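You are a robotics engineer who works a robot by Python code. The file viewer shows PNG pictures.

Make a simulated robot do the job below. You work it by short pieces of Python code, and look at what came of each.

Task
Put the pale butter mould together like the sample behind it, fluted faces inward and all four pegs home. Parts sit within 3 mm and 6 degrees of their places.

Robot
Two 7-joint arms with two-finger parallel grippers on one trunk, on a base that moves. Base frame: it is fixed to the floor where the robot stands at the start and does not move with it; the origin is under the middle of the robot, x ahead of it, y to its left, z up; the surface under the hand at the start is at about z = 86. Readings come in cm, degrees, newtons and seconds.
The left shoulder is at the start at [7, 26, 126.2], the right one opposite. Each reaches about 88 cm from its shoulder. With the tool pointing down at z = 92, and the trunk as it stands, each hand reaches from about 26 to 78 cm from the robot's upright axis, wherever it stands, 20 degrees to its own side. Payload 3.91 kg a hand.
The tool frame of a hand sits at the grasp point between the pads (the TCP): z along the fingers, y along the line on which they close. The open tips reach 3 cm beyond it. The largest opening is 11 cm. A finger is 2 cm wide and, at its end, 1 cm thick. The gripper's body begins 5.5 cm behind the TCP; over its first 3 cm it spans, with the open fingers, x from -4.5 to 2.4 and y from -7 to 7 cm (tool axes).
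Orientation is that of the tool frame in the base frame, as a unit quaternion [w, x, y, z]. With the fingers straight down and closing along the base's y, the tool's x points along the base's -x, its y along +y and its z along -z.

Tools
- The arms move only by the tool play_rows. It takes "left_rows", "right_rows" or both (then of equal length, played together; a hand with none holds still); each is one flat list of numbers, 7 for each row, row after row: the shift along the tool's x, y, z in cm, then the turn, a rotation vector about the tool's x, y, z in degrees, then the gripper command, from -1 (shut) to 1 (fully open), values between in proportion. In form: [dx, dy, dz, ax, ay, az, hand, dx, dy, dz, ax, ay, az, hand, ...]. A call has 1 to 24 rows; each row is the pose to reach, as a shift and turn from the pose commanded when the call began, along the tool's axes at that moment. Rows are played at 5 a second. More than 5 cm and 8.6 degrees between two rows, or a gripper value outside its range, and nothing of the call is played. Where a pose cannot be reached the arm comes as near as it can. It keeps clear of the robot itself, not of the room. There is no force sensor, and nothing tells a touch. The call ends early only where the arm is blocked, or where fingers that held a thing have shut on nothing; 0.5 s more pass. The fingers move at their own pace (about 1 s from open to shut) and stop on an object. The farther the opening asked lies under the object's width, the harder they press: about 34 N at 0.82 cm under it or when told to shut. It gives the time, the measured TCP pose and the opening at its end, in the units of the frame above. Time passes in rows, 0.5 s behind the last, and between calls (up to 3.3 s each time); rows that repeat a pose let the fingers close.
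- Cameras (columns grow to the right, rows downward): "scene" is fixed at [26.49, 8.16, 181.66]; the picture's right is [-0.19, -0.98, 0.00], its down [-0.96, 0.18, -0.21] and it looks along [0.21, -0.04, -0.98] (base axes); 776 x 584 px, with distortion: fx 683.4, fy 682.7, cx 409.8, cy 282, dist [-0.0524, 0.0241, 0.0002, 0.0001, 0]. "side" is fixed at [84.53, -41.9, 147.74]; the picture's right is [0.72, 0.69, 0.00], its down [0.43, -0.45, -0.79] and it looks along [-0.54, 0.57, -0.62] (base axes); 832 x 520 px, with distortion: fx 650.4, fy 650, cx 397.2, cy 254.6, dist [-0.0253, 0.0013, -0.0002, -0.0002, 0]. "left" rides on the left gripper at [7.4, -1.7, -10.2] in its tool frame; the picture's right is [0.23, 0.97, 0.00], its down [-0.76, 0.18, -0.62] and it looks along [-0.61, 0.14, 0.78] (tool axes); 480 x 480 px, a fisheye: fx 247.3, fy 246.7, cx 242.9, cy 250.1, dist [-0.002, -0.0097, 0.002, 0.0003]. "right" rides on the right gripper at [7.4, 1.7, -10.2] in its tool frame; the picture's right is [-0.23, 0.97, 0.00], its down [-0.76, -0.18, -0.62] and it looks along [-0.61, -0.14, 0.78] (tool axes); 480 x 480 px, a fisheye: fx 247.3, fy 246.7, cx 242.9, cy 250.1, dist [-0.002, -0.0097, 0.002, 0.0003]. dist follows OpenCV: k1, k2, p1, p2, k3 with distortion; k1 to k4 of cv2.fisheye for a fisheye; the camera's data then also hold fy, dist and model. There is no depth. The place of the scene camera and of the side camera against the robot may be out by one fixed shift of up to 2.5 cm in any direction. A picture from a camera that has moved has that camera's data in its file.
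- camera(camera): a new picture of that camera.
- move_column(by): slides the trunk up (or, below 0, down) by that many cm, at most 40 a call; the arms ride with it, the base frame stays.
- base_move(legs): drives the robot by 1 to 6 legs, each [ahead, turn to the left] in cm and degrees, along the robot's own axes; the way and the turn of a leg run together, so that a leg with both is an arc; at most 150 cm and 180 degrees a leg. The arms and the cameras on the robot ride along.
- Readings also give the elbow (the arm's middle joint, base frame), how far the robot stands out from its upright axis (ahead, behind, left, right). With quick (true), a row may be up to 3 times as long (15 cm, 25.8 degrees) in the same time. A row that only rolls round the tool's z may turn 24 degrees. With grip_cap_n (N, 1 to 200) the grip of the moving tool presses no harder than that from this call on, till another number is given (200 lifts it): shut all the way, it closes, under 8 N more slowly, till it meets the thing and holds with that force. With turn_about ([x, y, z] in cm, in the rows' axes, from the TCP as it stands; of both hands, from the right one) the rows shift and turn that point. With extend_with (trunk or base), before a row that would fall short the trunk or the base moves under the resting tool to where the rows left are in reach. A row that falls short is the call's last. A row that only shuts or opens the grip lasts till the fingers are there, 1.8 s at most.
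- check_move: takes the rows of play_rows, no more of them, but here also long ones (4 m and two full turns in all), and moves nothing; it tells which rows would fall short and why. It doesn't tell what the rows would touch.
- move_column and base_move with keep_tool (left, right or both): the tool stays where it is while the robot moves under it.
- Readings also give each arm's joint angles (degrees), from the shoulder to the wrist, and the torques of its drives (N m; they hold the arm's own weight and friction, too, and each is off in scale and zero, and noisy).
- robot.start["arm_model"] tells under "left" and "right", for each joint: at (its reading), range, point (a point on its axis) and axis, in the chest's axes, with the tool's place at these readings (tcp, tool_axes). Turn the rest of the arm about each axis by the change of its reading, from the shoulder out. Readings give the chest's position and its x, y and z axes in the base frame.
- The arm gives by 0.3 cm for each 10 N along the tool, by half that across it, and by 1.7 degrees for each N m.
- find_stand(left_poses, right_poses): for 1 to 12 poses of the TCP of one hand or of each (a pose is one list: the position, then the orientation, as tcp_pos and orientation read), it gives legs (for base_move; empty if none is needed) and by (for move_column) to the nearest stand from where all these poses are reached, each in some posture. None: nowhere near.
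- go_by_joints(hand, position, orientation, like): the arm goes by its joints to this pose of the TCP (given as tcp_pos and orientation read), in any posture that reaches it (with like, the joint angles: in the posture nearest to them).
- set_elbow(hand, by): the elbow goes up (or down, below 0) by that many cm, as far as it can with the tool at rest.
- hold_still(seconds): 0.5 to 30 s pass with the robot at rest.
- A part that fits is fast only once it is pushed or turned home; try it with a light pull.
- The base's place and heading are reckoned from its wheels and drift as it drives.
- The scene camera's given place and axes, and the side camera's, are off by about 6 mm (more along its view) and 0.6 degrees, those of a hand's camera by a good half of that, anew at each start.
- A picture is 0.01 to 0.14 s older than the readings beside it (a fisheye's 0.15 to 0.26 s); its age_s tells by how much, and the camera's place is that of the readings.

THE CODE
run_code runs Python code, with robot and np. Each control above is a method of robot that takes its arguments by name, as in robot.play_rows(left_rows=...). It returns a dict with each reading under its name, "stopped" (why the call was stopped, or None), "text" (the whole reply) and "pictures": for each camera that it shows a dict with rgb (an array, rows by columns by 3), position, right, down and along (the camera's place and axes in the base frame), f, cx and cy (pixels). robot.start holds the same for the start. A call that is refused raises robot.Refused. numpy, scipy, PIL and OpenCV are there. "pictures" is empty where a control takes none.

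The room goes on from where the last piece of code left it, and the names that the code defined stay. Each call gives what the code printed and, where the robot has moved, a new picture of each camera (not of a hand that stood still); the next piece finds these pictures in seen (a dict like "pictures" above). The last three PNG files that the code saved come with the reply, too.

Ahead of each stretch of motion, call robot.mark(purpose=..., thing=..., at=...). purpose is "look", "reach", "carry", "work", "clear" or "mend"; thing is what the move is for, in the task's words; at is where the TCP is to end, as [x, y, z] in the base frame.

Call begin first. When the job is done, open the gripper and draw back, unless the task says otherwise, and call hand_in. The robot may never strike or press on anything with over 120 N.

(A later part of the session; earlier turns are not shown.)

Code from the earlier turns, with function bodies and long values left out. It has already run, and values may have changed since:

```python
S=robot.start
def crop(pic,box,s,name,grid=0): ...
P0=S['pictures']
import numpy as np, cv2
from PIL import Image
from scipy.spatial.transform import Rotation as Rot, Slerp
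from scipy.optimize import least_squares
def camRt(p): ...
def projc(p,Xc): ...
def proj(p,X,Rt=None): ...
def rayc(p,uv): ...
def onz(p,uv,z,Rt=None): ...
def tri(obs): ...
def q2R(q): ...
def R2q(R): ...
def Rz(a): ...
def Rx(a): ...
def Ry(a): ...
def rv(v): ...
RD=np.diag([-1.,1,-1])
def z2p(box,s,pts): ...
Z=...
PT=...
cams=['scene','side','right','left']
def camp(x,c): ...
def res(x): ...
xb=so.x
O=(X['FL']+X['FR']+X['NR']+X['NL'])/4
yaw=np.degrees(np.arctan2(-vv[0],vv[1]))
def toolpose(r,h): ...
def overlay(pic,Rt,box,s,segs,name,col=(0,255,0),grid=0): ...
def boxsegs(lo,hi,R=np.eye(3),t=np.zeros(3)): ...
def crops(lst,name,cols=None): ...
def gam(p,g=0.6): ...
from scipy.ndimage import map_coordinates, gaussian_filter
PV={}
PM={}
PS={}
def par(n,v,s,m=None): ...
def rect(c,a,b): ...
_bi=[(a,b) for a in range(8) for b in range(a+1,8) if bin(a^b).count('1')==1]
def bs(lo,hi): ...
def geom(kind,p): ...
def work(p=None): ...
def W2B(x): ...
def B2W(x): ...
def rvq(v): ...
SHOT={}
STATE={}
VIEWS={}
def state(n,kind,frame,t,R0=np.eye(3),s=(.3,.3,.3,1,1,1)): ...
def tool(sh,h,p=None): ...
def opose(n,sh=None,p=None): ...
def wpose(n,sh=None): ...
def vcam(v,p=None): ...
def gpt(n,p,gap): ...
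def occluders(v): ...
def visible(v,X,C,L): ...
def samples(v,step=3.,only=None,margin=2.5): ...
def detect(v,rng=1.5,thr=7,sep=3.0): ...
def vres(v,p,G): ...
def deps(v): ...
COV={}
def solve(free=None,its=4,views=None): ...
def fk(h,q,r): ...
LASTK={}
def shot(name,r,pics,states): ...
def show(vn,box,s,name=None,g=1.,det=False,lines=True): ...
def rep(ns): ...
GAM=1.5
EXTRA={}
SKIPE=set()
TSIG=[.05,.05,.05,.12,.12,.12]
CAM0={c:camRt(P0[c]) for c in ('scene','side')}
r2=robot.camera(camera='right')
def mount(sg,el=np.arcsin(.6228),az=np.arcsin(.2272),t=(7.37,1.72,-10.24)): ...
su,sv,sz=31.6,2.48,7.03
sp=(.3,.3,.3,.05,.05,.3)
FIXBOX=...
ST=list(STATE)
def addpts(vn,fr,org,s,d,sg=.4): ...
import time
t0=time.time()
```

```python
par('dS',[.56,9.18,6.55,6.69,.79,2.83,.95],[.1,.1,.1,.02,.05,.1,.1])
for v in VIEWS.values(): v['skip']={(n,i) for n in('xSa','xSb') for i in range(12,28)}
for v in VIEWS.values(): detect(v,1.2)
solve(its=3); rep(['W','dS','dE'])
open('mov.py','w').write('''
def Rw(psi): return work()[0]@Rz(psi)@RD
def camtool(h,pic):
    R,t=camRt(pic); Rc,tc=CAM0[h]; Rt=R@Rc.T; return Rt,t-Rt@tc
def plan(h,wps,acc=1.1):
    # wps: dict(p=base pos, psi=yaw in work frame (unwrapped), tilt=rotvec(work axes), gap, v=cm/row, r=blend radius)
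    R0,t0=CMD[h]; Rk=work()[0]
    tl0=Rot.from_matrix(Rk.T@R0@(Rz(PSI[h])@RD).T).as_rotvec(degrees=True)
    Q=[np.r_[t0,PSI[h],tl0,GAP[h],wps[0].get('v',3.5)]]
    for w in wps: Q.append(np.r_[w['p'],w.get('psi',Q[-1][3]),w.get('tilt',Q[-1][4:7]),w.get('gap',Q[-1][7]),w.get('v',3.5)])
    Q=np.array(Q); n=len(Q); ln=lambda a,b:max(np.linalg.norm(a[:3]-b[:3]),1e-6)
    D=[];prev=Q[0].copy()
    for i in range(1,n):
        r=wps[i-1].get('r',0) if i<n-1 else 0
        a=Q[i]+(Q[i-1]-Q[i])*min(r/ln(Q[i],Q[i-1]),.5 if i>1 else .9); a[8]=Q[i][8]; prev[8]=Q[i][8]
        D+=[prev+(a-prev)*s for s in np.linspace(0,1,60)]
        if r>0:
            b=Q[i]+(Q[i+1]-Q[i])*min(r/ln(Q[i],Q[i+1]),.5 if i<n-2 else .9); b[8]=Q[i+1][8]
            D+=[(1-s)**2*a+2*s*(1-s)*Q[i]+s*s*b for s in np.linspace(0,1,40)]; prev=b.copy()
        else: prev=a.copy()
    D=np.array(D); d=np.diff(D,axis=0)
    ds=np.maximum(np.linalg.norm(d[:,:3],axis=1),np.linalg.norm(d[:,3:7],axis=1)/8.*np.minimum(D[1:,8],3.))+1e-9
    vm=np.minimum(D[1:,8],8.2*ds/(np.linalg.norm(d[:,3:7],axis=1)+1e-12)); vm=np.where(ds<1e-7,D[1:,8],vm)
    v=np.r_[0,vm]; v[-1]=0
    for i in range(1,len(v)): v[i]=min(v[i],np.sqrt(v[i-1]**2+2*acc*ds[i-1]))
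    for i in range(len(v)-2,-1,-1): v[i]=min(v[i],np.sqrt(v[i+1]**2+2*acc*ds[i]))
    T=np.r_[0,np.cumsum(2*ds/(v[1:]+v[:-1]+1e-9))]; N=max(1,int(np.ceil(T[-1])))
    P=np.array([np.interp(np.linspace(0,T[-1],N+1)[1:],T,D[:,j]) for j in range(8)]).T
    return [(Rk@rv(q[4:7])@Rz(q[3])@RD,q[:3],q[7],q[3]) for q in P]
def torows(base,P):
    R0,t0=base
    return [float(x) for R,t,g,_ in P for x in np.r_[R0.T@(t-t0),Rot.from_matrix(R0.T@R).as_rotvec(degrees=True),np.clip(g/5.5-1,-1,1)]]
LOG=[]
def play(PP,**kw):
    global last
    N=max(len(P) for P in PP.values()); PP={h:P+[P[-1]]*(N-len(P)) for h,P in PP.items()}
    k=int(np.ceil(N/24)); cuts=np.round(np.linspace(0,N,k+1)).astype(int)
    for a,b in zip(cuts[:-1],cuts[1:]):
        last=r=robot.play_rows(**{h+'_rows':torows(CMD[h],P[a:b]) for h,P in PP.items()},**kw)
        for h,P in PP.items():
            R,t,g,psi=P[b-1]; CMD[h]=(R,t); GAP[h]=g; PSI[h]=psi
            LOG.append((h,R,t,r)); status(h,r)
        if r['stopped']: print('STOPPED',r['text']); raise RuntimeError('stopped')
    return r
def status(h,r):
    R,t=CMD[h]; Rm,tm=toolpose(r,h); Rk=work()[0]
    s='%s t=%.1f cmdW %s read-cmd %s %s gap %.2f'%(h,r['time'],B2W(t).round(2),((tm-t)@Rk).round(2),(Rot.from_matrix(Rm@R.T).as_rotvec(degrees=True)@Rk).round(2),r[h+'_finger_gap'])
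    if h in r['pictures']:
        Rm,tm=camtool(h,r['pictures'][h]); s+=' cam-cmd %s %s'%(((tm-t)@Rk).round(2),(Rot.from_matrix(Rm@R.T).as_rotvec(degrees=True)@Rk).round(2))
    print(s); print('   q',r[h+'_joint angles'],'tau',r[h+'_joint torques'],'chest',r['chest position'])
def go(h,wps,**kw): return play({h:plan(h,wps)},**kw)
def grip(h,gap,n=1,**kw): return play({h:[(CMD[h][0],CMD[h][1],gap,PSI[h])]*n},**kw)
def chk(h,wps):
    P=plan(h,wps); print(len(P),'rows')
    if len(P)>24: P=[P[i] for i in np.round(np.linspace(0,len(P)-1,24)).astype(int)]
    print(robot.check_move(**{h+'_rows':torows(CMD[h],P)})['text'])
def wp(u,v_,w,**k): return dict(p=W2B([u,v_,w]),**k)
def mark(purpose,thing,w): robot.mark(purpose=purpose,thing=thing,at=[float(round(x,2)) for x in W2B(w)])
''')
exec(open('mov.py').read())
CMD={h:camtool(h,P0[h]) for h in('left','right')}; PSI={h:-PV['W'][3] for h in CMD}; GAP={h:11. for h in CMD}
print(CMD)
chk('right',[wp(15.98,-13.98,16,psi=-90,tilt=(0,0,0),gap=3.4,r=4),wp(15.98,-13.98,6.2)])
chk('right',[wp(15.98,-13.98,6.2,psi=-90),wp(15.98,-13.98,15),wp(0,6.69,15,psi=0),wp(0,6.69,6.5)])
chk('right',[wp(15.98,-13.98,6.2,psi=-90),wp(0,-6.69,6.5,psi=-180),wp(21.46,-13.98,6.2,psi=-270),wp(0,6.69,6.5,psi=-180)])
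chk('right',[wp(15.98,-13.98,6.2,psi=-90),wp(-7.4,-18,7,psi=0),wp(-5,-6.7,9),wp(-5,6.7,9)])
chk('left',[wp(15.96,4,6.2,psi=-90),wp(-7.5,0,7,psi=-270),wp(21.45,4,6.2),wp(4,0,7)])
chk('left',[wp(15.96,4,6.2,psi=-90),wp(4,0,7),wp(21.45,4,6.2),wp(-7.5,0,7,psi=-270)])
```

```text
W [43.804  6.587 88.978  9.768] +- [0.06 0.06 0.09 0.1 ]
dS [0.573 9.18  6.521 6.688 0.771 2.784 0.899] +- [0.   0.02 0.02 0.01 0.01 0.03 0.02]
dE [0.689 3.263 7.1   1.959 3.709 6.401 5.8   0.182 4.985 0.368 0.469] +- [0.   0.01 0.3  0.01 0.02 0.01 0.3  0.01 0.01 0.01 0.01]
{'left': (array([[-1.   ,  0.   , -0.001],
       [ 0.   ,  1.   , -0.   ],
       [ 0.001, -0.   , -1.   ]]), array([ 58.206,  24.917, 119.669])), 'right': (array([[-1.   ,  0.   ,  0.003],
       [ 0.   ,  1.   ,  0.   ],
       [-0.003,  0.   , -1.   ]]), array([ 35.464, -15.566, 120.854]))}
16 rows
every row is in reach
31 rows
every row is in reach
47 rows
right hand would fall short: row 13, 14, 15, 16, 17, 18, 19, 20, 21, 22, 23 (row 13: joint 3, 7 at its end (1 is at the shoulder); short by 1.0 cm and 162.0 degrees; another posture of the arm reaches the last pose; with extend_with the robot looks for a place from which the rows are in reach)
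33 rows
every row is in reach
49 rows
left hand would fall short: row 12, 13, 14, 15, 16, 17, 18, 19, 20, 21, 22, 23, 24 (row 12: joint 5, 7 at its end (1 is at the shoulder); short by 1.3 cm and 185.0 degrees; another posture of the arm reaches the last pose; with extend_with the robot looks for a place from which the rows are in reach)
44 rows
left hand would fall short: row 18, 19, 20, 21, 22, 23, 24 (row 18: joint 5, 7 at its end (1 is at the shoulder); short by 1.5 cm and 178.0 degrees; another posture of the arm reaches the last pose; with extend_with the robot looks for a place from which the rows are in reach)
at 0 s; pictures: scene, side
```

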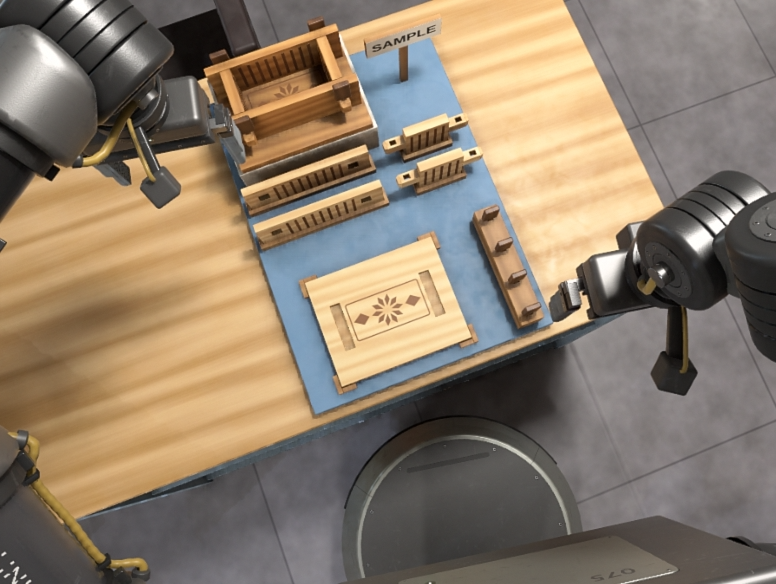

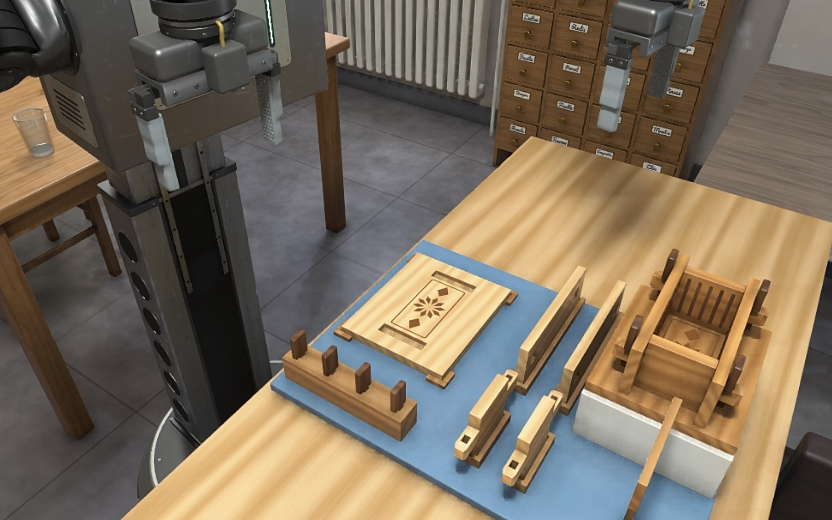

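```python
def chkp(h,L,pr=True):
    P=[(Rw(psi),W2B(p),3,psi) for p,psi in L]
    t=robot.check_move(**{h+'_rows':torows(CMD[h],P)})['text']
    if pr: print(h,t[:260])
    return t
import re
for h,pl in (('right',[(16,-14,6.2),(21.5,-14,6.2),(0,-6.7,6.5),(0,6.7,6.5),(16,4,6),(21.5,4,6),(-7.5,0,7),(7.5,0,7),(-7.4,-18,7)]),('left',[(16,4,6),(21.5,4,6),(-7.5,0,7),(7.5,0,7),(16,-14,6.2)])):
    for p in pl:
        o=[]
        for sg in (1,-1):
            ps=[-60+sg*15*i for i in range(18)]
            t=chkp(h,[(p,a) for a in ps],False); m=re.search(r'row (\d+)',t)
            o.append((ps[int(m.group(1))-1],t[t.find('('):][:60]) if m else 'ok')
        print(h,p,o)
```

```text
right (16, -14, 6.2) [(-15, '(row 4: joint 3, 7 at its end (1 is at the shoulder); short '), (-195, '(row 10: joint 3, 7 at its end (1 is at the shoulder); short')]
right (21.5, -14, 6.2) [(-60, '(row 1: joint 3 at its end (1 is at the shoulder); short by '), (-60, '(row 1: joint 3 at its end (1 is at the shoulder); short by ')]
right (0, -6.7, 6.5) [(15, '(row 6: joint 3, 7 at its end (1 is at the shoulder); short '), (-195, '(row 10: joint 3, 7 at its end (1 is at the shoulder); short')]
right (0, 6.7, 6.5) [(15, '(row 6: joint 2, 7 at its end (1 is at the shoulder); short '), (-195, '(row 10: joint 2, 7 at its end (1 is at the shoulder); short')]
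right (16, 4, 6) [(-60, '(row 1: joint 2 at its end (1 is at the shoulder); short by '), (-60, '(row 1: joint 2 at its end (1 is at the shoulder); short by ')]
right (21.5, 4, 6) [(-60, '(row 1: joint 2 at its end (1 is at the shoulder); short by '), (-60, '(row 1: joint 2 at its end (1 is at the shoulder); short by ')]
right (-7.5, 0, 7) [(30, '(row 7: joint 2, 7 at its end (1 is at the shoulder); short '), (-195, '(row 10: joint 2, 7 at its end (1 is at the shoulder); short')]
right (7.5, 0, 7) [(15, '(row 6: joint 2, 7 at its end (1 is at the shoulder); short '), (-195, "(row 10: the arm would meet the robot's body; short by 0.0 c")]
right (-7.4, -18, 7) [(15, '(row 6: joint 7 at its end (1 is at the shoulder); short by '), (-195, '(row 10: joint 3, 7 at its end (1 is at the shoulder); short')]
left (16, 4, 6) [(30, '(row 7: joint 5, 7 at its end (1 is at the shoulder); short '), (-195, '(row 10: joint 5, 7 at its end (1 is at the shoulder); short')]
left (21.5, 4, 6) [(45, '(row 8: joint 5, 7 at its end (1 is at the shoulder); short '), (-195, '(row 10: joint 5, 7 at its end (1 is at the shoulder); short')]
left (-7.5, 0, 7) [(-30, '(row 3: joint 5, 7 at its end (1 is at the shoulder); short '), (-195, '(row 10: joint 5, 7 at its end (1 is at the shoulder); short')]
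left (7.5, 0, 7) [(0, '(row 5: joint 5, 7 at its end (1 is at the shoulder); short '), (-195, '(row 10: joint 5, 7 at its end (1 is at the shoulder); short')]
left (16, -14, 6.2) [(15, '(row 6: joint 2, 7 at its end (1 is at the shoulder); short '), (-195, '(row 10: joint 2, 7 at its end (1 is at the shoulder); short')]
at 0 s; pictures: scene, side
```

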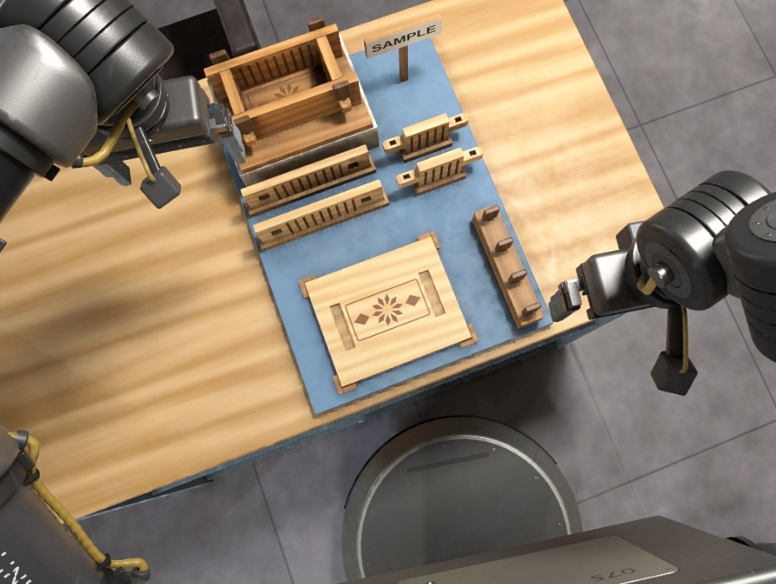

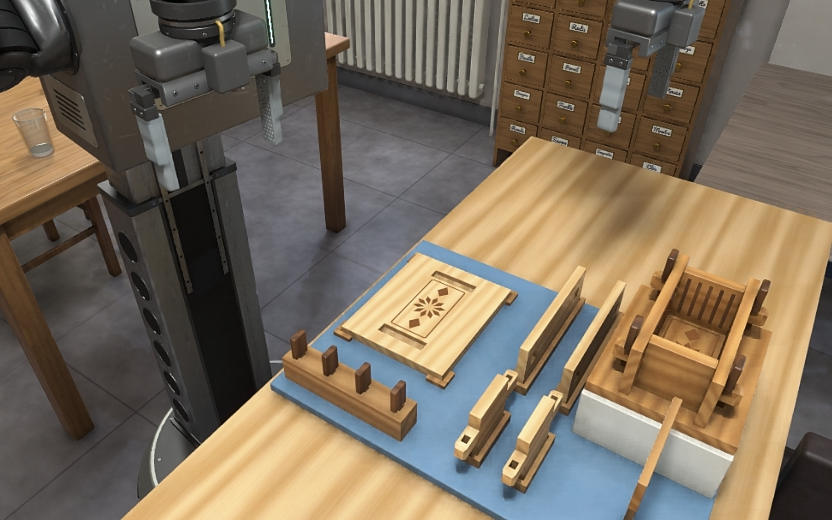

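```python
def chkp(h,L,pr=True,dz=0):
    rows=[]
    for p,psi in L:
        R0,t0=CMD[h]; rows+=[float(x) for x in np.r_[R0.T@(W2B(p)+[0,0,dz]-t0),0,0,-(psi-PSI[h]),0]]
    t=robot.check_move(**{h+'_rows':rows})['text']
    if pr: print(h,t[:400])
    return t
chkp('right',[((21.5,-14,6.2),-90)])
chkp('right',[((16,-14,12),-90),((16,-14,6.2),-90),((0,-6.7,6.5),-180),((21.5,-14,12),-270),((21.5,-14,6.2),-270),((0,6.7,6.5),-180)])
chkp('left',[((16,4,12),-90),((16,4,6),-90),((-7.5,0,12),-270),((-7.5,0,7),-270),((21.5,4,18),-270),((21.5,4,6),-270),((4,0,7),-270)])
def ik(h,R,t,q0,dz=0,wl=1.):
    r=dict(S); r['chest position']=np.array([0.05,0,126.2+dz]); rg=np.array(S['arm_model'][h]['range']); mid=rg.mean(1); hw=(rg[:,1]-rg[:,0])/2
    def f(q):
        Rq,tq,_=fk(h,q,r); return np.r_[(tq-t)*10,Rot.from_matrix(Rq@R.T).as_rotvec(degrees=True)*5,wl*((q-mid)/hw)**4]
    s=least_squares(f,np.clip(q0,rg[:,0]+.1,rg[:,1]-.1),bounds=(rg[:,0],rg[:,1])); return s.x,np.linalg.norm(s.fun[:3])/10,fk(h,s.x,r)[2][3]
for dz in (0,-8,-15):
    print('dz',dz)
    for h,L in (('right',[((16,-14,6.2),-90),((0,6.7,6.5),0),((21.5,-14,6.2),-90),((0,-6.7,6.5),-180),((16,4,6),-90),((21.5,4,6),-90),((-7.4,-18,7),-90),((-5,6.7,9),-90)]),('left',[((16,4,6),-90),((21.5,4,6),-90),((7.5,0,7),-90),((0,0,15),-180),((-7.5,0,7),-270)])):
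        q=np.array(S[h+'_joint angles'])
        for p,psi in L:
            q,e,el=ik(h,Rw(psi),W2B(p),q,dz); print(' ',h,p,psi,q.round(0),round(e,2),el.round(0))
```

```text
right every row is in reach
right every row is in reach
left every row is in reach
dz 0
  right (16, -14, 6.2) -90 [  97.   -6. -123.   57.  -65.   24. -124.] 0.0 [ 44. -20. 129.]
  right (0, 6.7, 6.5) 0 [ 104.  -23. -118.   83.  -58.   16. -172.] 0.29 [ 40.  -9. 133.]
  right (21.5, -14, 6.2) -90 [  92.  -19. -147.   27.  -57.   50. -129.] 0.09 [ 42. -12. 125.]
  right (0, -6.7, 6.5) -180 [ 102.   -3. -115.  100.  -63.    7.    3.] 0.0 [ 44. -21. 132.]
  right (16, 4, 6) -90 [  93.  -23. -115.   43.  -68.   20. -119.] 2.61 [ 41.  -9. 127.]
  right (21.5, 4, 6) -90 [  96.  -23. -129.   42.  -54.   31. -113.] 4.85 [ 41.  -9. 128.]
  right (-7.4, -18, 7) -90 [ 104.   14. -118.  126.  -62.   -3.  -82.] 0.0 [ 44. -33. 134.]
  right (-5, 6.7, 9) -90 [ 103.  -21. -109.   93.  -66.   11.  -76.] 0.0 [ 41. -10. 133.]
  left (16, 4, 6) -90 [  99.   10. -119.   78.  -64.   14.   79.] 0.0 [ 45.  30. 130.]
  left (21.5, 4, 6) -90 [  96.    5. -122.   58.  -66.   21.   66.] 0.0 [ 45.  27. 129.]
  left (7.5, 0, 7) -90 [ 102.    8. -118.   96.  -63.    9.   97.] 0.0 [ 44.  28. 133.]
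  left (0, 0, 15) -180 [ 115.    7. -115.  115.  -61.   14.   25.] 0.0 [ 42.  28. 141.]
  left (-7.5, 0, 7) -270 [ 104.    2. -116.  124.  -62.   -2.  -51.] 0.0 [ 44.  24. 134.]
dz -8
  right (16, -14, 6.2) -90 [ 107.   -6. -125.   62.  -65.   32. -121.] 0.0 [ 43. -20. 128.]
  right (0, 6.7, 6.5) 0 [ 117.  -23. -117.   86.  -54.   27. -168.] 0.0 [ 38.  -9. 132.]
  right (21.5, -14, 6.2) -90 [ 104.  -17. -147.   37.  -54.   54. -124.] 0.0 [ 42. -13. 124.]
  right (0, -6.7, 6.5) -180 [ 113.   -2. -114.  104.  -61.   17.    6.] 0.0 [ 42. -22. 132.]
  right (16, 4, 6) -90 [ 104.  -23. -119.   49.  -66.   31. -113.] 2.37 [ 40.  -9. 125.]
  right (21.5, 4, 6) -90 [ 106.  -23. -132.   47.  -51.   40. -107.] 4.49 [ 40.  -9. 126.]
  right (-7.4, -18, 7) -90 [ 116.   16. -115.  129.  -61.    9.  -79.] 0.0 [ 41. -34. 133.]
  right (-5, 6.7, 9) -90 [ 116.  -20. -106.   96.  -63.   22.  -73.] 0.0 [ 38. -10. 133.]
  left (16, 4, 6) -90 [ 109.   10. -122.   82.  -65.   23.   81.] 0.0 [ 43.  30. 129.]
  left (21.5, 4, 6) -90 [ 106.    5. -125.   63.  -66.   30.   69.] 0.0 [ 44.  27. 127.]
  left (7.5, 0, 7) -90 [ 113.    8. -118.   99.  -62.   19.  100.] 0.0 [ 42.  28. 132.]
  left (0, 0, 15) -180 [ 125.    9. -113.  114.  -60.   25.   25.] 0.0 [ 39.  29. 139.]
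  left (-7.5, 0, 7) -270 [ 116.    4. -111.  128.  -59.    9.  -48.] 0.0 [ 42.  26. 134.]
dz -15
  right (16, -14, 6.2) -90 [ 115.   -7. -128.   62.  -65.   41. -120.] 0.0 [ 42. -19. 126.]
  right (0, 6.7, 6.5) 0 [ 128.  -22. -117.   87.  -49.   37. -166.] 0.0 [ 35.  -9. 131.]
  right (21.5, -14, 6.2) -90 [ 109.  -18. -147.   34.  -62.   61. -130.] 0.2 [ 41. -12. 120.]
  right (0, -6.7, 6.5) -180 [ 122.   -1. -112.  104.  -60.   26.    6.] 0.0 [ 40. -22. 130.]
  right (16, 4, 6) -90 [ 115.  -23. -125.   53.  -59.   44. -106.] 2.41 [ 38.  -9. 124.]
  right (21.5, 4, 6) -90 [ 115.  -23. -137.   50.  -43.   50. -100.] 4.44 [ 39.  -9. 124.]
  right (-7.4, -18, 7) -90 [ 126.   18. -112.  129.  -61.   20.  -79.] 0.0 [ 38. -35. 132.]
  right (-5, 6.7, 9) -90 [ 127.  -18. -104.   95.  -60.   32.  -72.] 0.0 [ 36. -11. 132.]
  left (16, 4, 6) -90 [ 118.    9. -124.   82.  -65.   31.   81.] 0.0 [ 41.  30. 127.]
  left (21.5, 4, 6) -90 [ 115.    3. -129.   63.  -67.   38.   69.] 0.0 [ 42.  26. 125.]
  left (7.5, 0, 7) -90 [ 122.    8. -118.   99.  -62.   28.  100.] 0.0 [ 40.  28. 130.]
  left (0, 0, 15) -180 [ 134.    9. -112.  111.  -61.   36.   22.] 0.0 [ 35.  29. 137.]
  left (-7.5, 0, 7) -270 [ 126.    6. -107.  128.  -58.   21.  -48.] 0.0 [ 38.  27. 133.]
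at 0 s; pictures: scene, side
```

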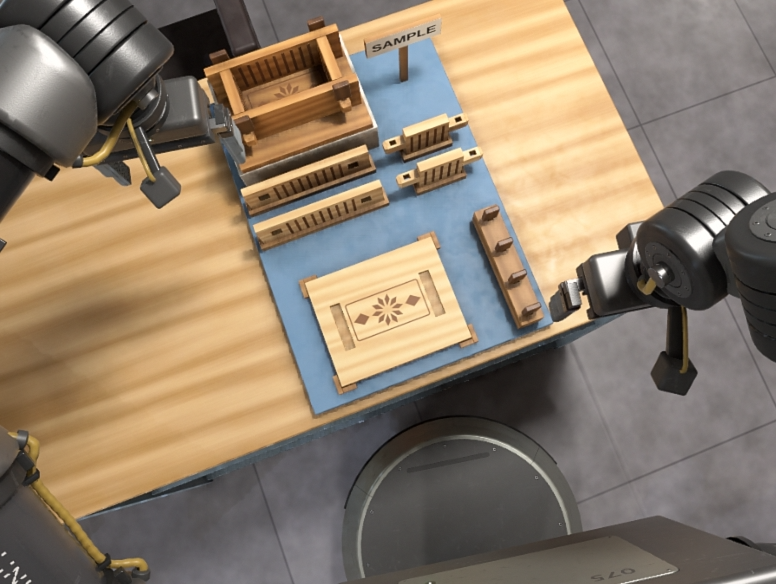

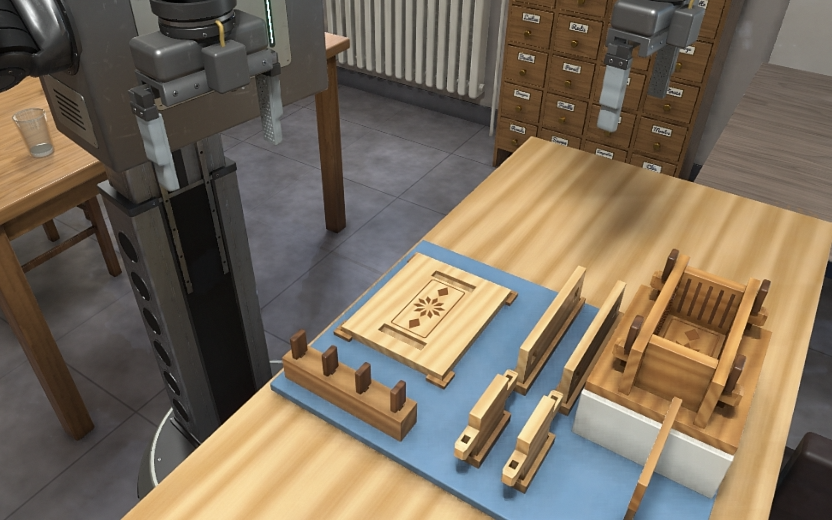

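```python
for psi in (-90,-180,-270):
    chkp('right',[((6.9,-18,12),psi),((6.9,-18,7),psi),((6.9,-18,16),psi),((5,6.7,16),psi),((5,6.7,9),psi),((5.6,7,9),psi),((6,7.5,9),psi),((6.5,8,9),psi)])
    chkp('left',[((6.9,-18,12),psi),((6.9,-18,7),psi),((6.9,-18,16),psi),((5,6.7,16),psi),((5,6.7,9),psi)])
for psi in (-90,-270):
    chkp('right',[((21.5,-14,16),psi),((21.5,-14,7),psi),((21.5,-14,6),psi),((22,-14,6),psi),((22.5,-14,6),psi),((23,-14,6),psi)])
    chkp('left',[((16,-14,16),psi),((16,-14,6.2),psi),((16,-14,16),psi),((0,6.7,16),psi+90),((0,6.7,6.2),psi+90)])
for h,L in (('right',[((5,6.7,9),-180),((5,6.7,16),-180),((0,6.7,6.5),-180)]),('left',[((16,-14,6.2),-90),((0,6.7,6.5),0),((6.9,-18,7),-90)])):
    q=np.array(S[h+'_joint angles'])
    for p,psi in L:
        q,e,el=ik(h,Rw(-90),W2B(p),q); q,e,el=ik(h,Rw(psi),W2B(p),q); print(' ',h,p,psi,q.round(0),round(e,2),el.round(0))
```

```text
right right hand would fall short: row 6, 7, 8 (row 6: joint 2, 5 at its end (1 is at the shoulder); short by 0.6 cm and 0.0 degrees; no clear posture reaches the last pose from here; it does with the tool turned by [9.0, 12.0, 0.0] degrees about the base axes; with extend_with the robot looks for a place from which the rows are in reach)
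left every row is in reach
right right hand would fall short: row 6, 7, 8 (row 6: joint 2, 5 at its end (1 is at the shoulder); short by 0.6 cm and 0.0 degrees; no clear posture reaches the last pose from here; it does with the tool turned by [15.0, 3.0, 0.0] degrees about the base axes; with extend_with the robot looks for a place from which the rows are in reach)
left every row is in reach
right right hand would fall short: row 6, 7, 8 (row 6: joint 2, 5 at its end (1 is at the shoulder); short by 0.7 cm and 0.0 degrees; no clear posture reaches the last pose from here; it does with the tool turned by [9.0, 12.0, 0.0] degrees about the base axes; with extend_with the robot looks for a place from which the rows are in reach)
left every row is in reach
right right hand would fall short: row 4, 5, 6 (row 4: joint 3 at its end (1 is at the shoulder); short by 0.7 cm and 0.0 degrees; another posture of the arm reaches the last pose; with extend_with the robot looks for a place from which the rows are in reach)
left left hand would fall short: row 4, 5 (row 4: joint 5, 7 at its end (1 is at the shoulder); short by 6.0 cm and 20.0 degrees; another posture of the arm reaches the last pose; with extend_with the robot looks for a place from which the rows are in reach)
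right right hand would fall short: row 4, 5, 6 (row 4: joint 3 at its end (1 is at the shoulder); short by 0.7 cm and 0.0 degrees; another posture of the arm reaches the last pose; with extend_with the robot looks for a place from which the rows are in reach)
left every row is in reach
  right (5, 6.7, 9) -180 [ 92. -23. -98.  60. -83.   6. -17.] 0.04 [ 41.  -8. 127.]
  right (5, 6.7, 16) -180 [ 107.  -23. -105.   66.  -76.   23.  -10.] 0.01 [ 40.  -8. 135.]
  right (0, 6.7, 6.5) -180 [  98.  -22. -111.   79.  -68.   12.    2.] 0.0 [ 41.  -9. 130.]
  left (16, -14, 6.2) -90 [  96.  -23. -138.   39.  -58.   41.   82.] 0.0 [ 41.   9. 127.]
  left (0, 6.7, 6.5) 0 [ 83.  25. -91. 105. -84.  -2. 172.] 4.64 [ 42.  39. 122.]
  left (6.9, -18, 7) -90 [  98.  -21. -118.   57.  -67.   22.   91.] 0.0 [ 41.  10. 129.]
at 0 s; pictures: scene, side
```

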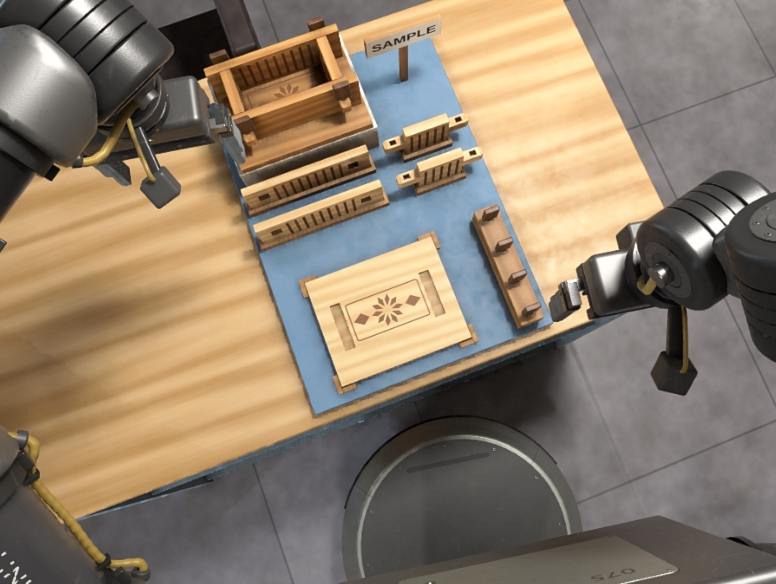

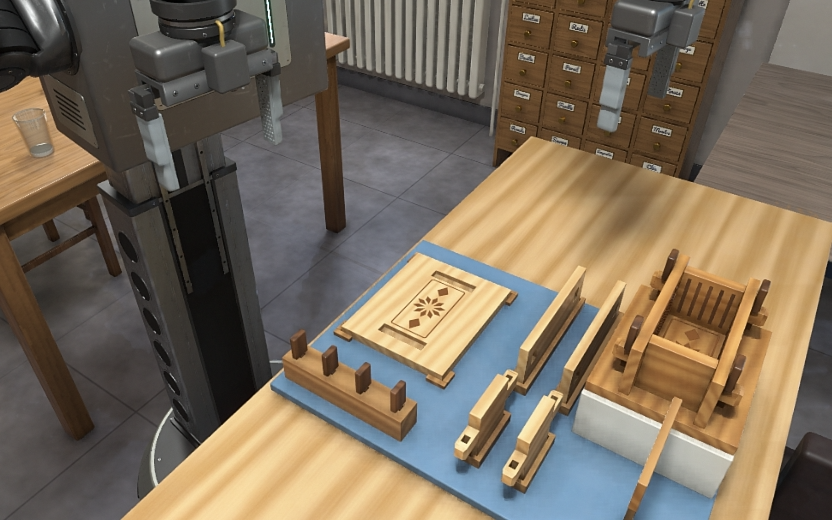

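```python
L=[((16,-14,6.2),-90),((21.5,-14,6.2),-90),((0,6.7,6.5),0),((0,-6.7,6.5),-180),((16,4,6),-90),((21.5,4,6),-90),((21.5,4,15),-90),((-7.5,0,7),-270),((-7.4,-18,7),-90),((-7.4,-18,7),0),((-7.4,-18,16),0),((-5,6.7,9),0),((-5,-6.7,9),0),((5,6.7,9),-180)]
for a,th in ((3,10),(4,10),(3,14),(4,14),(5,12)):
    tb=np.array([a*np.cos(np.radians(th/2)),a*np.sin(np.radians(th/2)),0]); print(a,th)
    q=np.array([100,0,-118,90,-62,10,-90.])
    for p,psi in L:
        q0=q.copy(); q0[6]=np.clip(-170-psi,-165,165)
        qq,e,el=ik('right',Rz(-th)@Rw(psi),Rz(-th)@(W2B(p)-tb),q0); print('  ',p,psi,qq.round(0),round(e,2))
print(robot.find_stand(right_poses=[[float(x) for x in W2B(p)]+R2q(Rw(psi)) for p,psi in L[:12]])['text'])
```

```text
3 10
   (16, -14, 6.2) -90 [ 100.   14. -120.   85.  -64.   12. -108.] 0.0
   (21.5, -14, 6.2) -90 [  98.    8. -122.   66.  -64.   19. -119.] 0.0
   (0, 6.7, 6.5) 0 [ 104.  -13. -116.   99.  -59.    9. -159.] 0.0
   (0, -6.7, 6.5) -180 [ 103.    7. -117.  117.  -62.    0.   17.] 0.0
   (16, 4, 6) -90 [  97.  -13. -119.   60.  -66.   21. -104.] 0.0
   (21.5, 4, 6) -90 [  95.  -22. -137.   37.  -59.   41. -111.] 0.0
   (21.5, 4, 15) -90 [ 106.  -21. -136.   44.  -61.   47. -109.] 0.0
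   (-7.5, 0, 7) -270 [ 103.   -6. -113.  122.  -63.   -1.  126.] 0.0
   (-7.4, -18, 7) -90 [ 105.   21. -122.  141.  -62.  -11.  -67.] 0.0
   (-7.4, -18, 7) 0 [ 104.   22. -121.  141.  -63.  -11. -157.] 0.0
   (-7.4, -18, 16) 0 [ 138.    9. -147.  144.  -27.    1. -159.] 0.19
   (-5, 6.7, 9) 0 [ 106.  -13. -111.  109.  -61.    7. -149.] 0.0
   (-5, -6.7, 9) 0 [ 107.    5. -116.  128.  -61.   -1. -151.] 0.0
   (5, 6.7, 9) -180 [ 104.  -11. -114.   89.  -64.   14.   11.] 0.0
4 10
   (16, -14, 6.2) -90 [ 100.   14. -119.   88.  -64.   11. -107.] 0.0
   (21.5, -14, 6.2) -90 [  99.    9. -121.   70.  -64.   18. -117.] 0.0
   (0, 6.7, 6.5) 0 [ 103.  -13. -115.  100.  -60.    8. -157.] 0.0
   (0, -6.7, 6.5) -180 [ 103.    7. -117.  119.  -62.   -1.   19.] 0.0
   (16, 4, 6) -90 [  97.  -12. -119.   64.  -66.   19. -102.] 0.0
   (21.5, 4, 6) -90 [  95.  -20. -131.   40.  -63.   35. -113.] 0.0
   (21.5, 4, 15) -90 [ 107.  -19. -131.   47.  -63.   42. -109.] 0.0
   (-7.5, 0, 7) -270 [ 103.   -7. -113.  124.  -63.   -2.  128.] 0.0
   (-7.4, -18, 7) -90 [ 105.   20. -123.  143.  -61.  -13.  -64.] 0.0
   (-7.4, -18, 7) 0 [ 104.   21. -122.  143.  -63.  -12. -154.] 0.0
   (-7.4, -18, 16) 0 [ 138.    8. -147.  144.  -27.    2. -159.] 0.84
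   (-5, 6.7, 9) 0 [ 106.  -14. -111.  110.  -62.    7. -147.] 0.0
   (-5, -6.7, 9) 0 [ 107.    4. -116.  130.  -61.   -2. -148.] 0.0
   (5, 6.7, 9) -180 [ 104.  -11. -113.   91.  -64.   13.   13.] 0.0
3 14
   (16, -14, 6.2) -90 [ 101.   20. -120.   90.  -64.   10. -106.] 0.0
   (21.5, -14, 6.2) -90 [  99.   15. -121.   73.  -64.   16. -116.] 0.0
   (0, 6.7, 6.5) 0 [ 104.   -8. -117.  103.  -59.    7. -156.] 0.0
   (0, -6.7, 6.5) -180 [ 103.   12. -118.  122.  -62.   -2.   21.] 0.0
   (16, 4, 6) -90 [  98.   -6. -119.   68.  -65.   18. -100.] 0.0
   (21.5, 4, 6) -90 [  95.  -13. -126.   46.  -65.   29. -113.] 0.0
   (21.5, 4, 15) -90 [ 107.  -12. -128.   52.  -65.   38. -109.] 0.0
   (-7.5, 0, 7) -270 [ 103.   -3. -114.  126.  -62.   -3.  130.] 0.0
   (-7.4, -18, 7) -90 [ 117.   13. -147.  144.  -37.  -17.  -68.] 0.06
   (-7.4, -18, 7) 0 [ 117.   13. -147.  144.  -37.  -17. -158.] 0.06
   (-7.4, -18, 16) 0 [ 136.   14. -147.  144.  -31.    3. -159.] 1.55
   (-5, 6.7, 9) 0 [ 107.  -10. -112.  113.  -61.    6. -145.] 0.0
   (-5, -6.7, 9) 0 [ 107.    9. -117.  132.  -61.   -3. -147.] 0.0
   (5, 6.7, 9) -180 [ 104.   -6. -115.   94.  -63.   12.   15.] 0.0
4 14
   (16, -14, 6.2) -90 [ 101.   21. -120.   93.  -64.    9. -104.] 0.0
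   (21.5, -14, 6.2) -90 [  99.   16. -121.   77.  -64.   15. -114.] 0.0
   (0, 6.7, 6.5) 0 [ 103.   -9. -116.  105.  -60.    6. -154.] 0.0
   (0, -6.7, 6.5) -180 [ 103.   11. -118.  123.  -62.   -3.   23.] 0.0
   (16, 4, 6) -90 [  98.   -5. -118.   71.  -65.   17.  -97.] 0.0
   (21.5, 4, 6) -90 [  96.  -11. -123.   50.  -66.   26. -110.] 0.0
   (21.5, 4, 15) -90 [ 107.  -11. -126.   56.  -65.   35. -106.] 0.0
   (-7.5, 0, 7) -270 [ 103.   -4. -114.  128.  -62.   -4.  132.] 0.0
   (-7.4, -18, 7) -90 [ 117.   12. -147.  144.  -36.  -17.  -67.] 0.69
   (-7.4, -18, 7) 0 [ 117.   12. -147.  144.  -36.  -17. -157.] 0.68
   (-7.4, -18, 16) 0 [ 136.   13. -147.  144.  -31.    4. -159.] 2.2
   (-5, 6.7, 9) 0 [ 107.  -10. -112.  114.  -61.    5. -143.] 0.0
   (-5, -6.7, 9) 0 [ 107.    8. -116.  134.  -61.   -3. -144.] 0.0
   (5, 6.7, 9) -180 [ 105.   -6. -114.   96.  -63.   12.   17.] 0.0
5 12
   (16, -14, 6.2) -90 [ 101.   18. -119.   93.  -64.    9. -103.] 0.0
   (21.5, -14, 6.2) -90 [  99.   14. -121.   77.  -64.   15. -114.] 0.0
   (0, 6.7, 6.5) 0 [ 103.  -11. -115.  104.  -60.    6. -154.] 0.0
   (0, -6.7, 6.5) -180 [ 103.    8. -117.  123.  -62.   -2.   23.] 0.0
   (16, 4, 6) -90 [  98.   -8. -118.   71.  -65.   17.  -97.] 0.0
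   (21.5, 4, 6) -90 [  96.  -14. -123.   50.  -66.   26. -110.] 0.0
   (21.5, 4, 15) -90 [ 107.  -13. -125.   56.  -65.   36. -106.] 0.0
   (-7.5, 0, 7) -270 [ 103.   -7. -113.  127.  -63.   -4.  132.] 0.0
   (-7.4, -18, 7) -90 [ 117.    9. -147.  144.  -35.  -17.  -66.] 0.65
   (-7.4, -18, 7) 0 [ 117.    9. -147.  144.  -35.  -17. -156.] 0.65
   (-7.4, -18, 16) 0 [ 137.    9. -147.  144.  -28.    4. -158.] 2.17
   (-5, 6.7, 9) 0 [ 106.  -13. -111.  113.  -62.    5. -143.] 0.0
   (-5, -6.7, 9) 0 [ 107.    5. -116.  134.  -61.   -3. -144.] 0.0
   (5, 6.7, 9) -180 [ 104.   -9. -113.   96.  -63.   12.   17.] 0.0
legs: [[0.0, -63.4], [-16.77, 0.0], [0.0, 93.4]]
by: 0.0
at 0 s; pictures: scene, side
```

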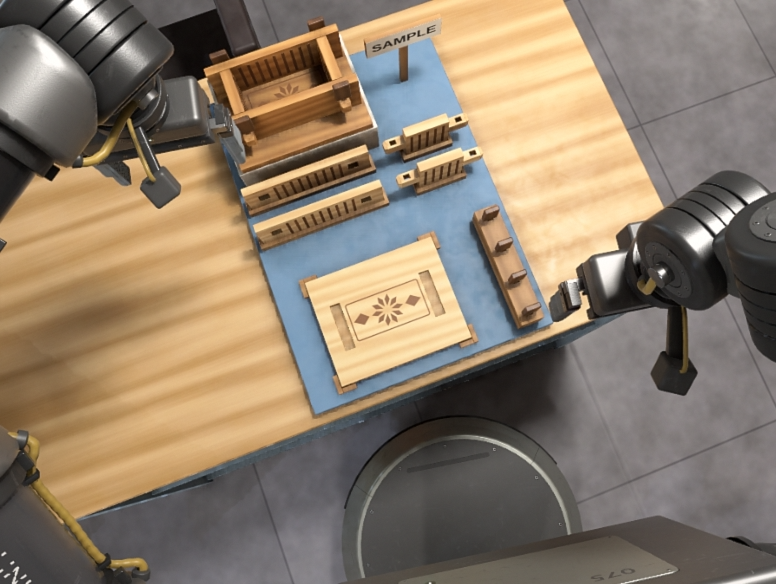

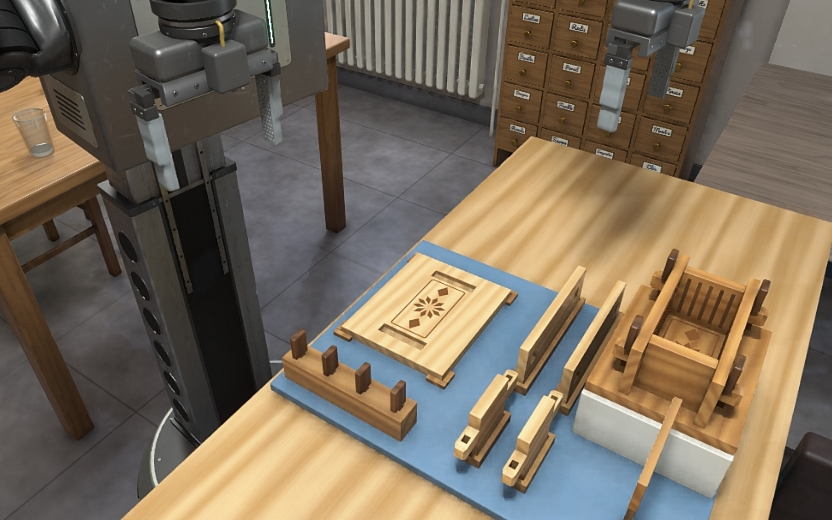

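```python
robot.mark(purpose='reach',thing='end board of the butter mould',at=[39.5,-10.9,120.8])
r=last=robot.base_move(legs=[[2.5,7]]); print(r['text'])
def pics(cs): return {c:robot.camera(camera=c)['pictures'][c] for c in cs}
r1=r; P1=pics(cams)
for h in('left','right'): print(camtool(h,P1[h]),toolpose(r,h))
```

```text
time: 1.6
left_tcp_pos: [57.29, 31.98, 119.69]
left_orientation: [0.0, -0.061, 0.998, 0.0]
left_finger_gap: 11.01
left_joint angles: [124.7, 22.4, -117.4, 80.0, -83.7, 33.4, 141.7]
left_joint torques: [21.95, -0.87, 5.68, -5.37, 0.16, 0.34, -0.16]
left_elbow: [35.12, 42.21, 145.5]
right_tcp_pos: [39.64, -10.83, 120.83]
right_orientation: [0.0, -0.061, 0.998, 0.001]
right_finger_gap: 11.01
right_joint angles: [130.7, 26.6, -92.3, 134.1, -74.1, 36.9, -157.8]
right_joint torques: [12.07, -0.37, 6.29, -3.87, -0.26, 0.06, 0.01]
right_elbow: [40.84, -35.42, 149.37]
trunk travel left (down, up): [-77.2, 16.8]
robot x, y, heading: [2.74, 0.3, 7.0]
stands out: [63.5, 28.4, 46.1, 46.6]
chest position: [2.55, 0.17, 126.18]
chest axes: [[0.9926, 0.1218, 0.0004], [-0.1218, 0.9926, 0.0004], [-0.0004, -0.0004, 1.0]]
(array([[-0.992, -0.122,  0.   ],
       [-0.122,  0.992,  0.   ],
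       [-0.   ,  0.   , -1.   ]]), array([ 57.339,  31.943, 119.744])) (array([[-0.993, -0.122,  0.   ],
       [-0.122,  0.993,  0.   ],
       [-0.   ,  0.   , -1.   ]]), array([ 57.29,  31.98, 119.69]))
(array([[-0.993, -0.122,  0.003],
       [-0.122,  0.993,  0.002],
       [-0.003,  0.002, -1.   ]]), array([ 39.585, -10.895, 120.77 ])) (array([[-0.993, -0.122, -0.   ],
       [-0.122,  0.993,  0.002],
       [-0.   ,  0.002, -1.   ]]), array([ 39.64, -10.83, 120.83]))
at 2 s; pictures: scene, right, left, side
```

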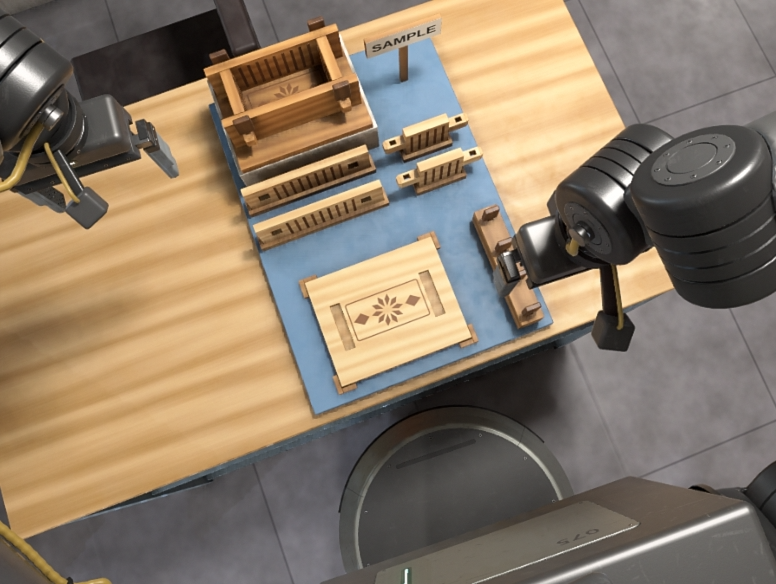

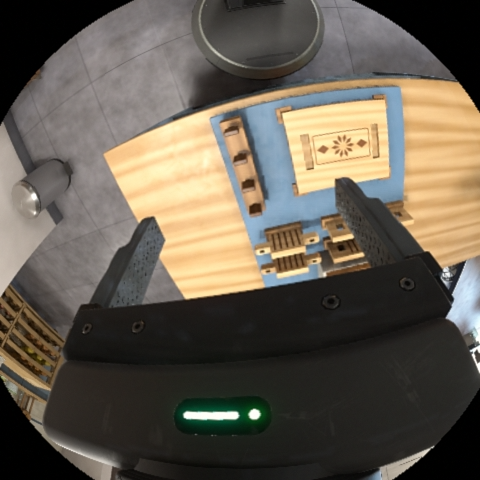

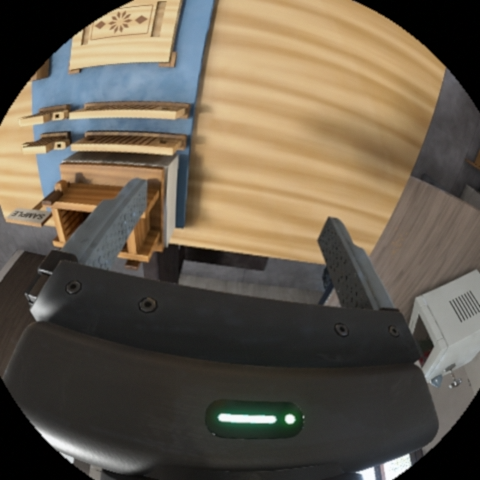

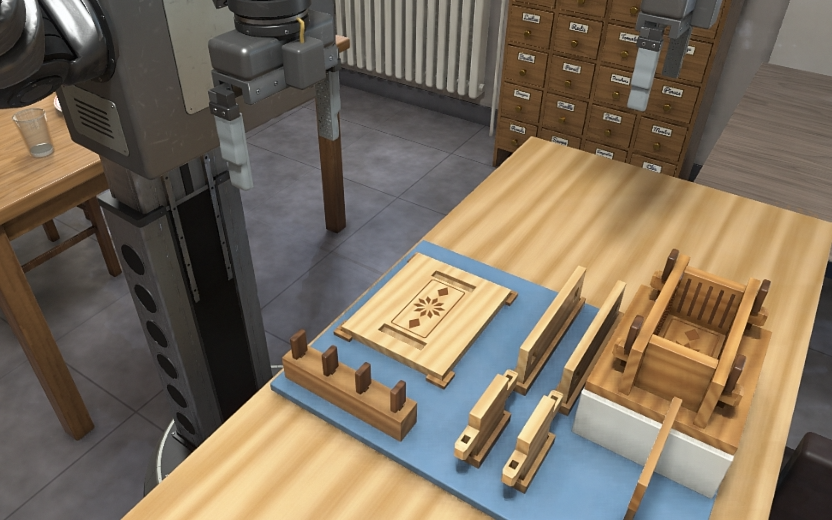

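```python
def avgpose(L): return Rot.from_matrix([a for a,b in L]).mean().as_matrix(),np.mean([b for a,b in L],axis=0)
par('odo',np.zeros(3),[.15,.15,.3])
def tool(sh,h,p=None):
    p=p or PV; R,t,k=SHOT[sh]['tool'][h]; d=p[k]; a=p['arm_'+h]
    R,t=rvq(a[3:])@R@rvq(d[3:]),t+d[:3]+a[:3]
    if sh=='0':
        o=p['odo']; Q=rvq([0,0,o[2]]); R,t=Q@R,Q@t+[o[0],o[1],0]
    return R,t
_deps=deps
def deps(v): return _deps(v)|({'odo'} if v['shot']=='0' else set())
def snap(name,cs,states=None,r=None,P=None):
    r=r or last; P=P or pics(cs); shot(name,r,P,states or ST); sh=SHOT[name]; sh['cmd']=dict(CMD)
    for h in('left','right'):
        if h in P and sh['tool'][h][2]=='t_%s_%s'%(name,h):
            sh['tool'][h]=avgpose([toolpose(r,h),camtool(h,P[h])])+(sh['tool'][h][2],)
        elif sh['tool'][h][2]!='t_%s_%s'%(name,h):
            sh['tool'][h]=SHOT[sh['tool'][h][2][2:].rsplit('_',1)[0]]['tool'][h]
    for c in P: VIEWS[name+'_'+c]['skip']={(n,i) for n in('xSa','xSb') for i in range(12,28)}
for h in CMD:
    SHOT['0']['tool'][h]=avgpose([toolpose(S,h),camtool(h,P0[h])])+('t_0_'+h,)
    CMD[h]=avgpose([toolpose(r1,h),camtool(h,P1[h])]); PSI[h]=7-PV['W'][3]
snap('1',None,r=r1,P={c:P1[c] for c in('left','right')})
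for rg in (2,1.2):
    for k in('1_left','1_right'): detect(VIEWS[k],rg)
    solve(its=2)
rep(['W','odo','c_right','c_left','arm_left','E1','t_1_right','t_1_left'])
e=PV['E1'][:3]
W_=[wp(e[0],e[1],16,psi=-90,tilt=(0,0,0),gap=3.4,r=5),wp(e[0],e[1],e[2]+4.6,v=2)]
chk('right',W_)
mark('reach','near end board',e)
r=go('right',W_)
snap('2',['right','side','scene'])
```

```text
W [43.748  6.51  89.072  9.831] +- [0.06 0.06 0.08 0.1 ]
odo [-0.077 -0.077  0.053] +- [0.06 0.08 0.08]
c_right [ 0.068  0.315 -0.056 -0.403 -0.227  0.33 ] +- [0.09 0.08 0.06 0.02 0.02 0.06]
c_left [-0.155  0.022  0.118 -0.297  0.374  0.396] +- [0.09 0.08 0.06 0.02 0.02 0.06]
arm_left [-0.086 -0.119  0.025 -0.044  0.042 -0.016] +- [0.06 0.06 0.05 0.08 0.08 0.08]
E1 [ 15.988 -13.987   6.191   0.01    0.031   0.037] +- [0.03 0.02 0.02 0.08 0.17 0.08]
t_1_right [ 0.005  0.024 -0.036  0.048  0.029 -0.042] +- [0.04 0.04 0.04 0.09 0.09 0.09]
t_1_left [ 0.002 -0.014 -0.06   0.019  0.165  0.005] +- [0.04 0.04 0.04 0.08 0.09 0.09]
15 rows
every row is in reach
right t=5.1 cmdW [ 15.99 -13.99  10.79] read-cmd [ 0.04  0.12 -0.27] [-0.05  0.41 -0.01] gap 3.40
   q [104.1, 9.2, -118.5, 80.4, -66.6, 18.3, -111.3] tau [20.12, 2.54, 7.7, -2.26, -0.16, -0.02, 0.0] chest [2.68, 0.07, 126.1]
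at 5 s; pictures: scene, right, side
```

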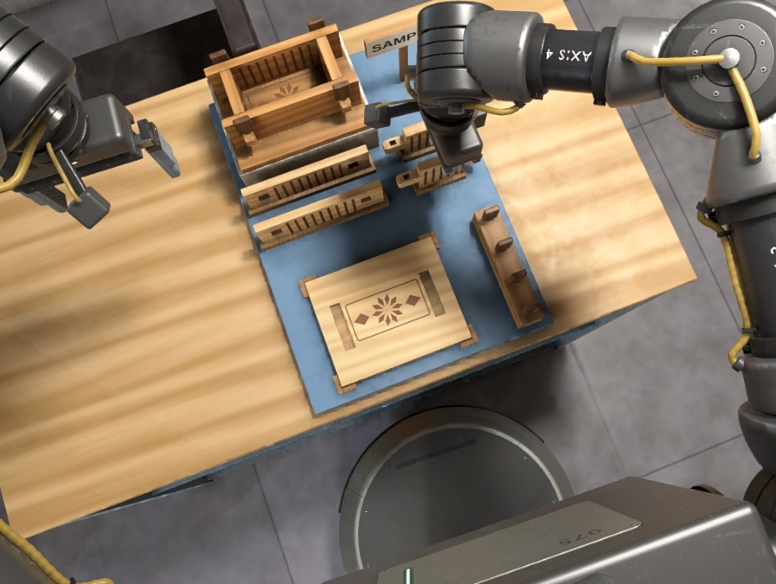

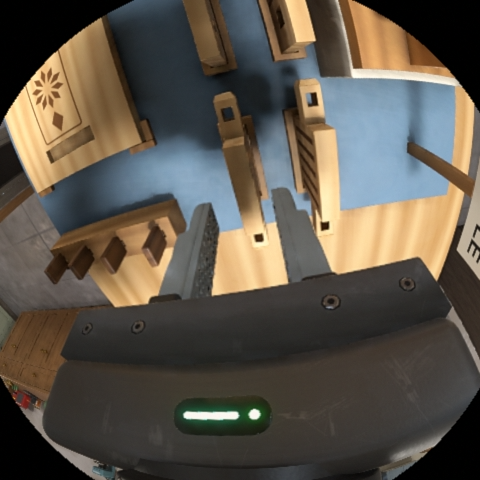

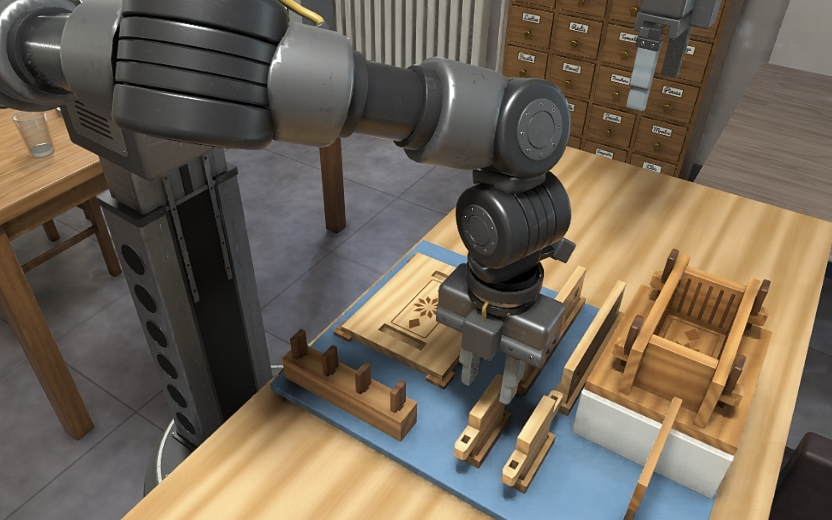

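```python
def fitview(k,rgs=(5,3,1.5)):
    v=VIEWS[k]; key=SHOT[v['shot']]['tool'][v['cam']][2]; s0=PS[key].copy(); PS[key]=s0*5
    for rg in rgs: detect(v,rg,sep=max(3,rg*1.5)); solve([key],3,[k])
    PS[key]=s0; print(k,'free tool offset',PV[key],v['rms'],v['n'])
def tw(sh,h):
    Rk=work()[0]; R,t=tool(sh,h); Rc,tc=SHOT[sh]['cmd'][h]; o=[('fit',(R,t)),('read',toolpose(SHOT[sh]['r'],h))]
    if sh+'_'+h in VIEWS: o.append(('cam',camtool(h,VIEWS[sh+'_'+h]['pic'])))
    print(sh,h,'W',B2W(t).round(2),*['%s-cmd %s %s'%(n,((t-tc)@Rk).round(2),(Rot.from_matrix(R@Rc.T).as_rotvec(degrees=True)@Rk).round(2)) for n,(R,t) in o])
fitview('2_right'); tw('2','right')
show('2_right',(20,0,380,300),4,'a.png',g=.8)
crops([(gam(VIEWS['2_side']['pic'],.7),(425,250,585,420),7)],'b.png')
crops([(gam(VIEWS['2_right']['pic'],.7),(140,70,360,310),5)],'c.png')
```

```text
2_right free tool offset [-0.145 -0.266  0.135 -0.041 -0.087  0.104] 0.2074764243442078 530
2 right W [ 15.85 -14.26  10.68] fit-cmd [-0.13 -0.28 -0.11] [-0.2   0.38 -0.12] read-cmd [ 0.04  0.12 -0.27] [-0.05  0.41 -0.01] cam-cmd [ 0.07 -0.19 -0.22] [-0.14  0.41 -0.07]
at 5 s; pictures: a.png, b.png, c.png
```

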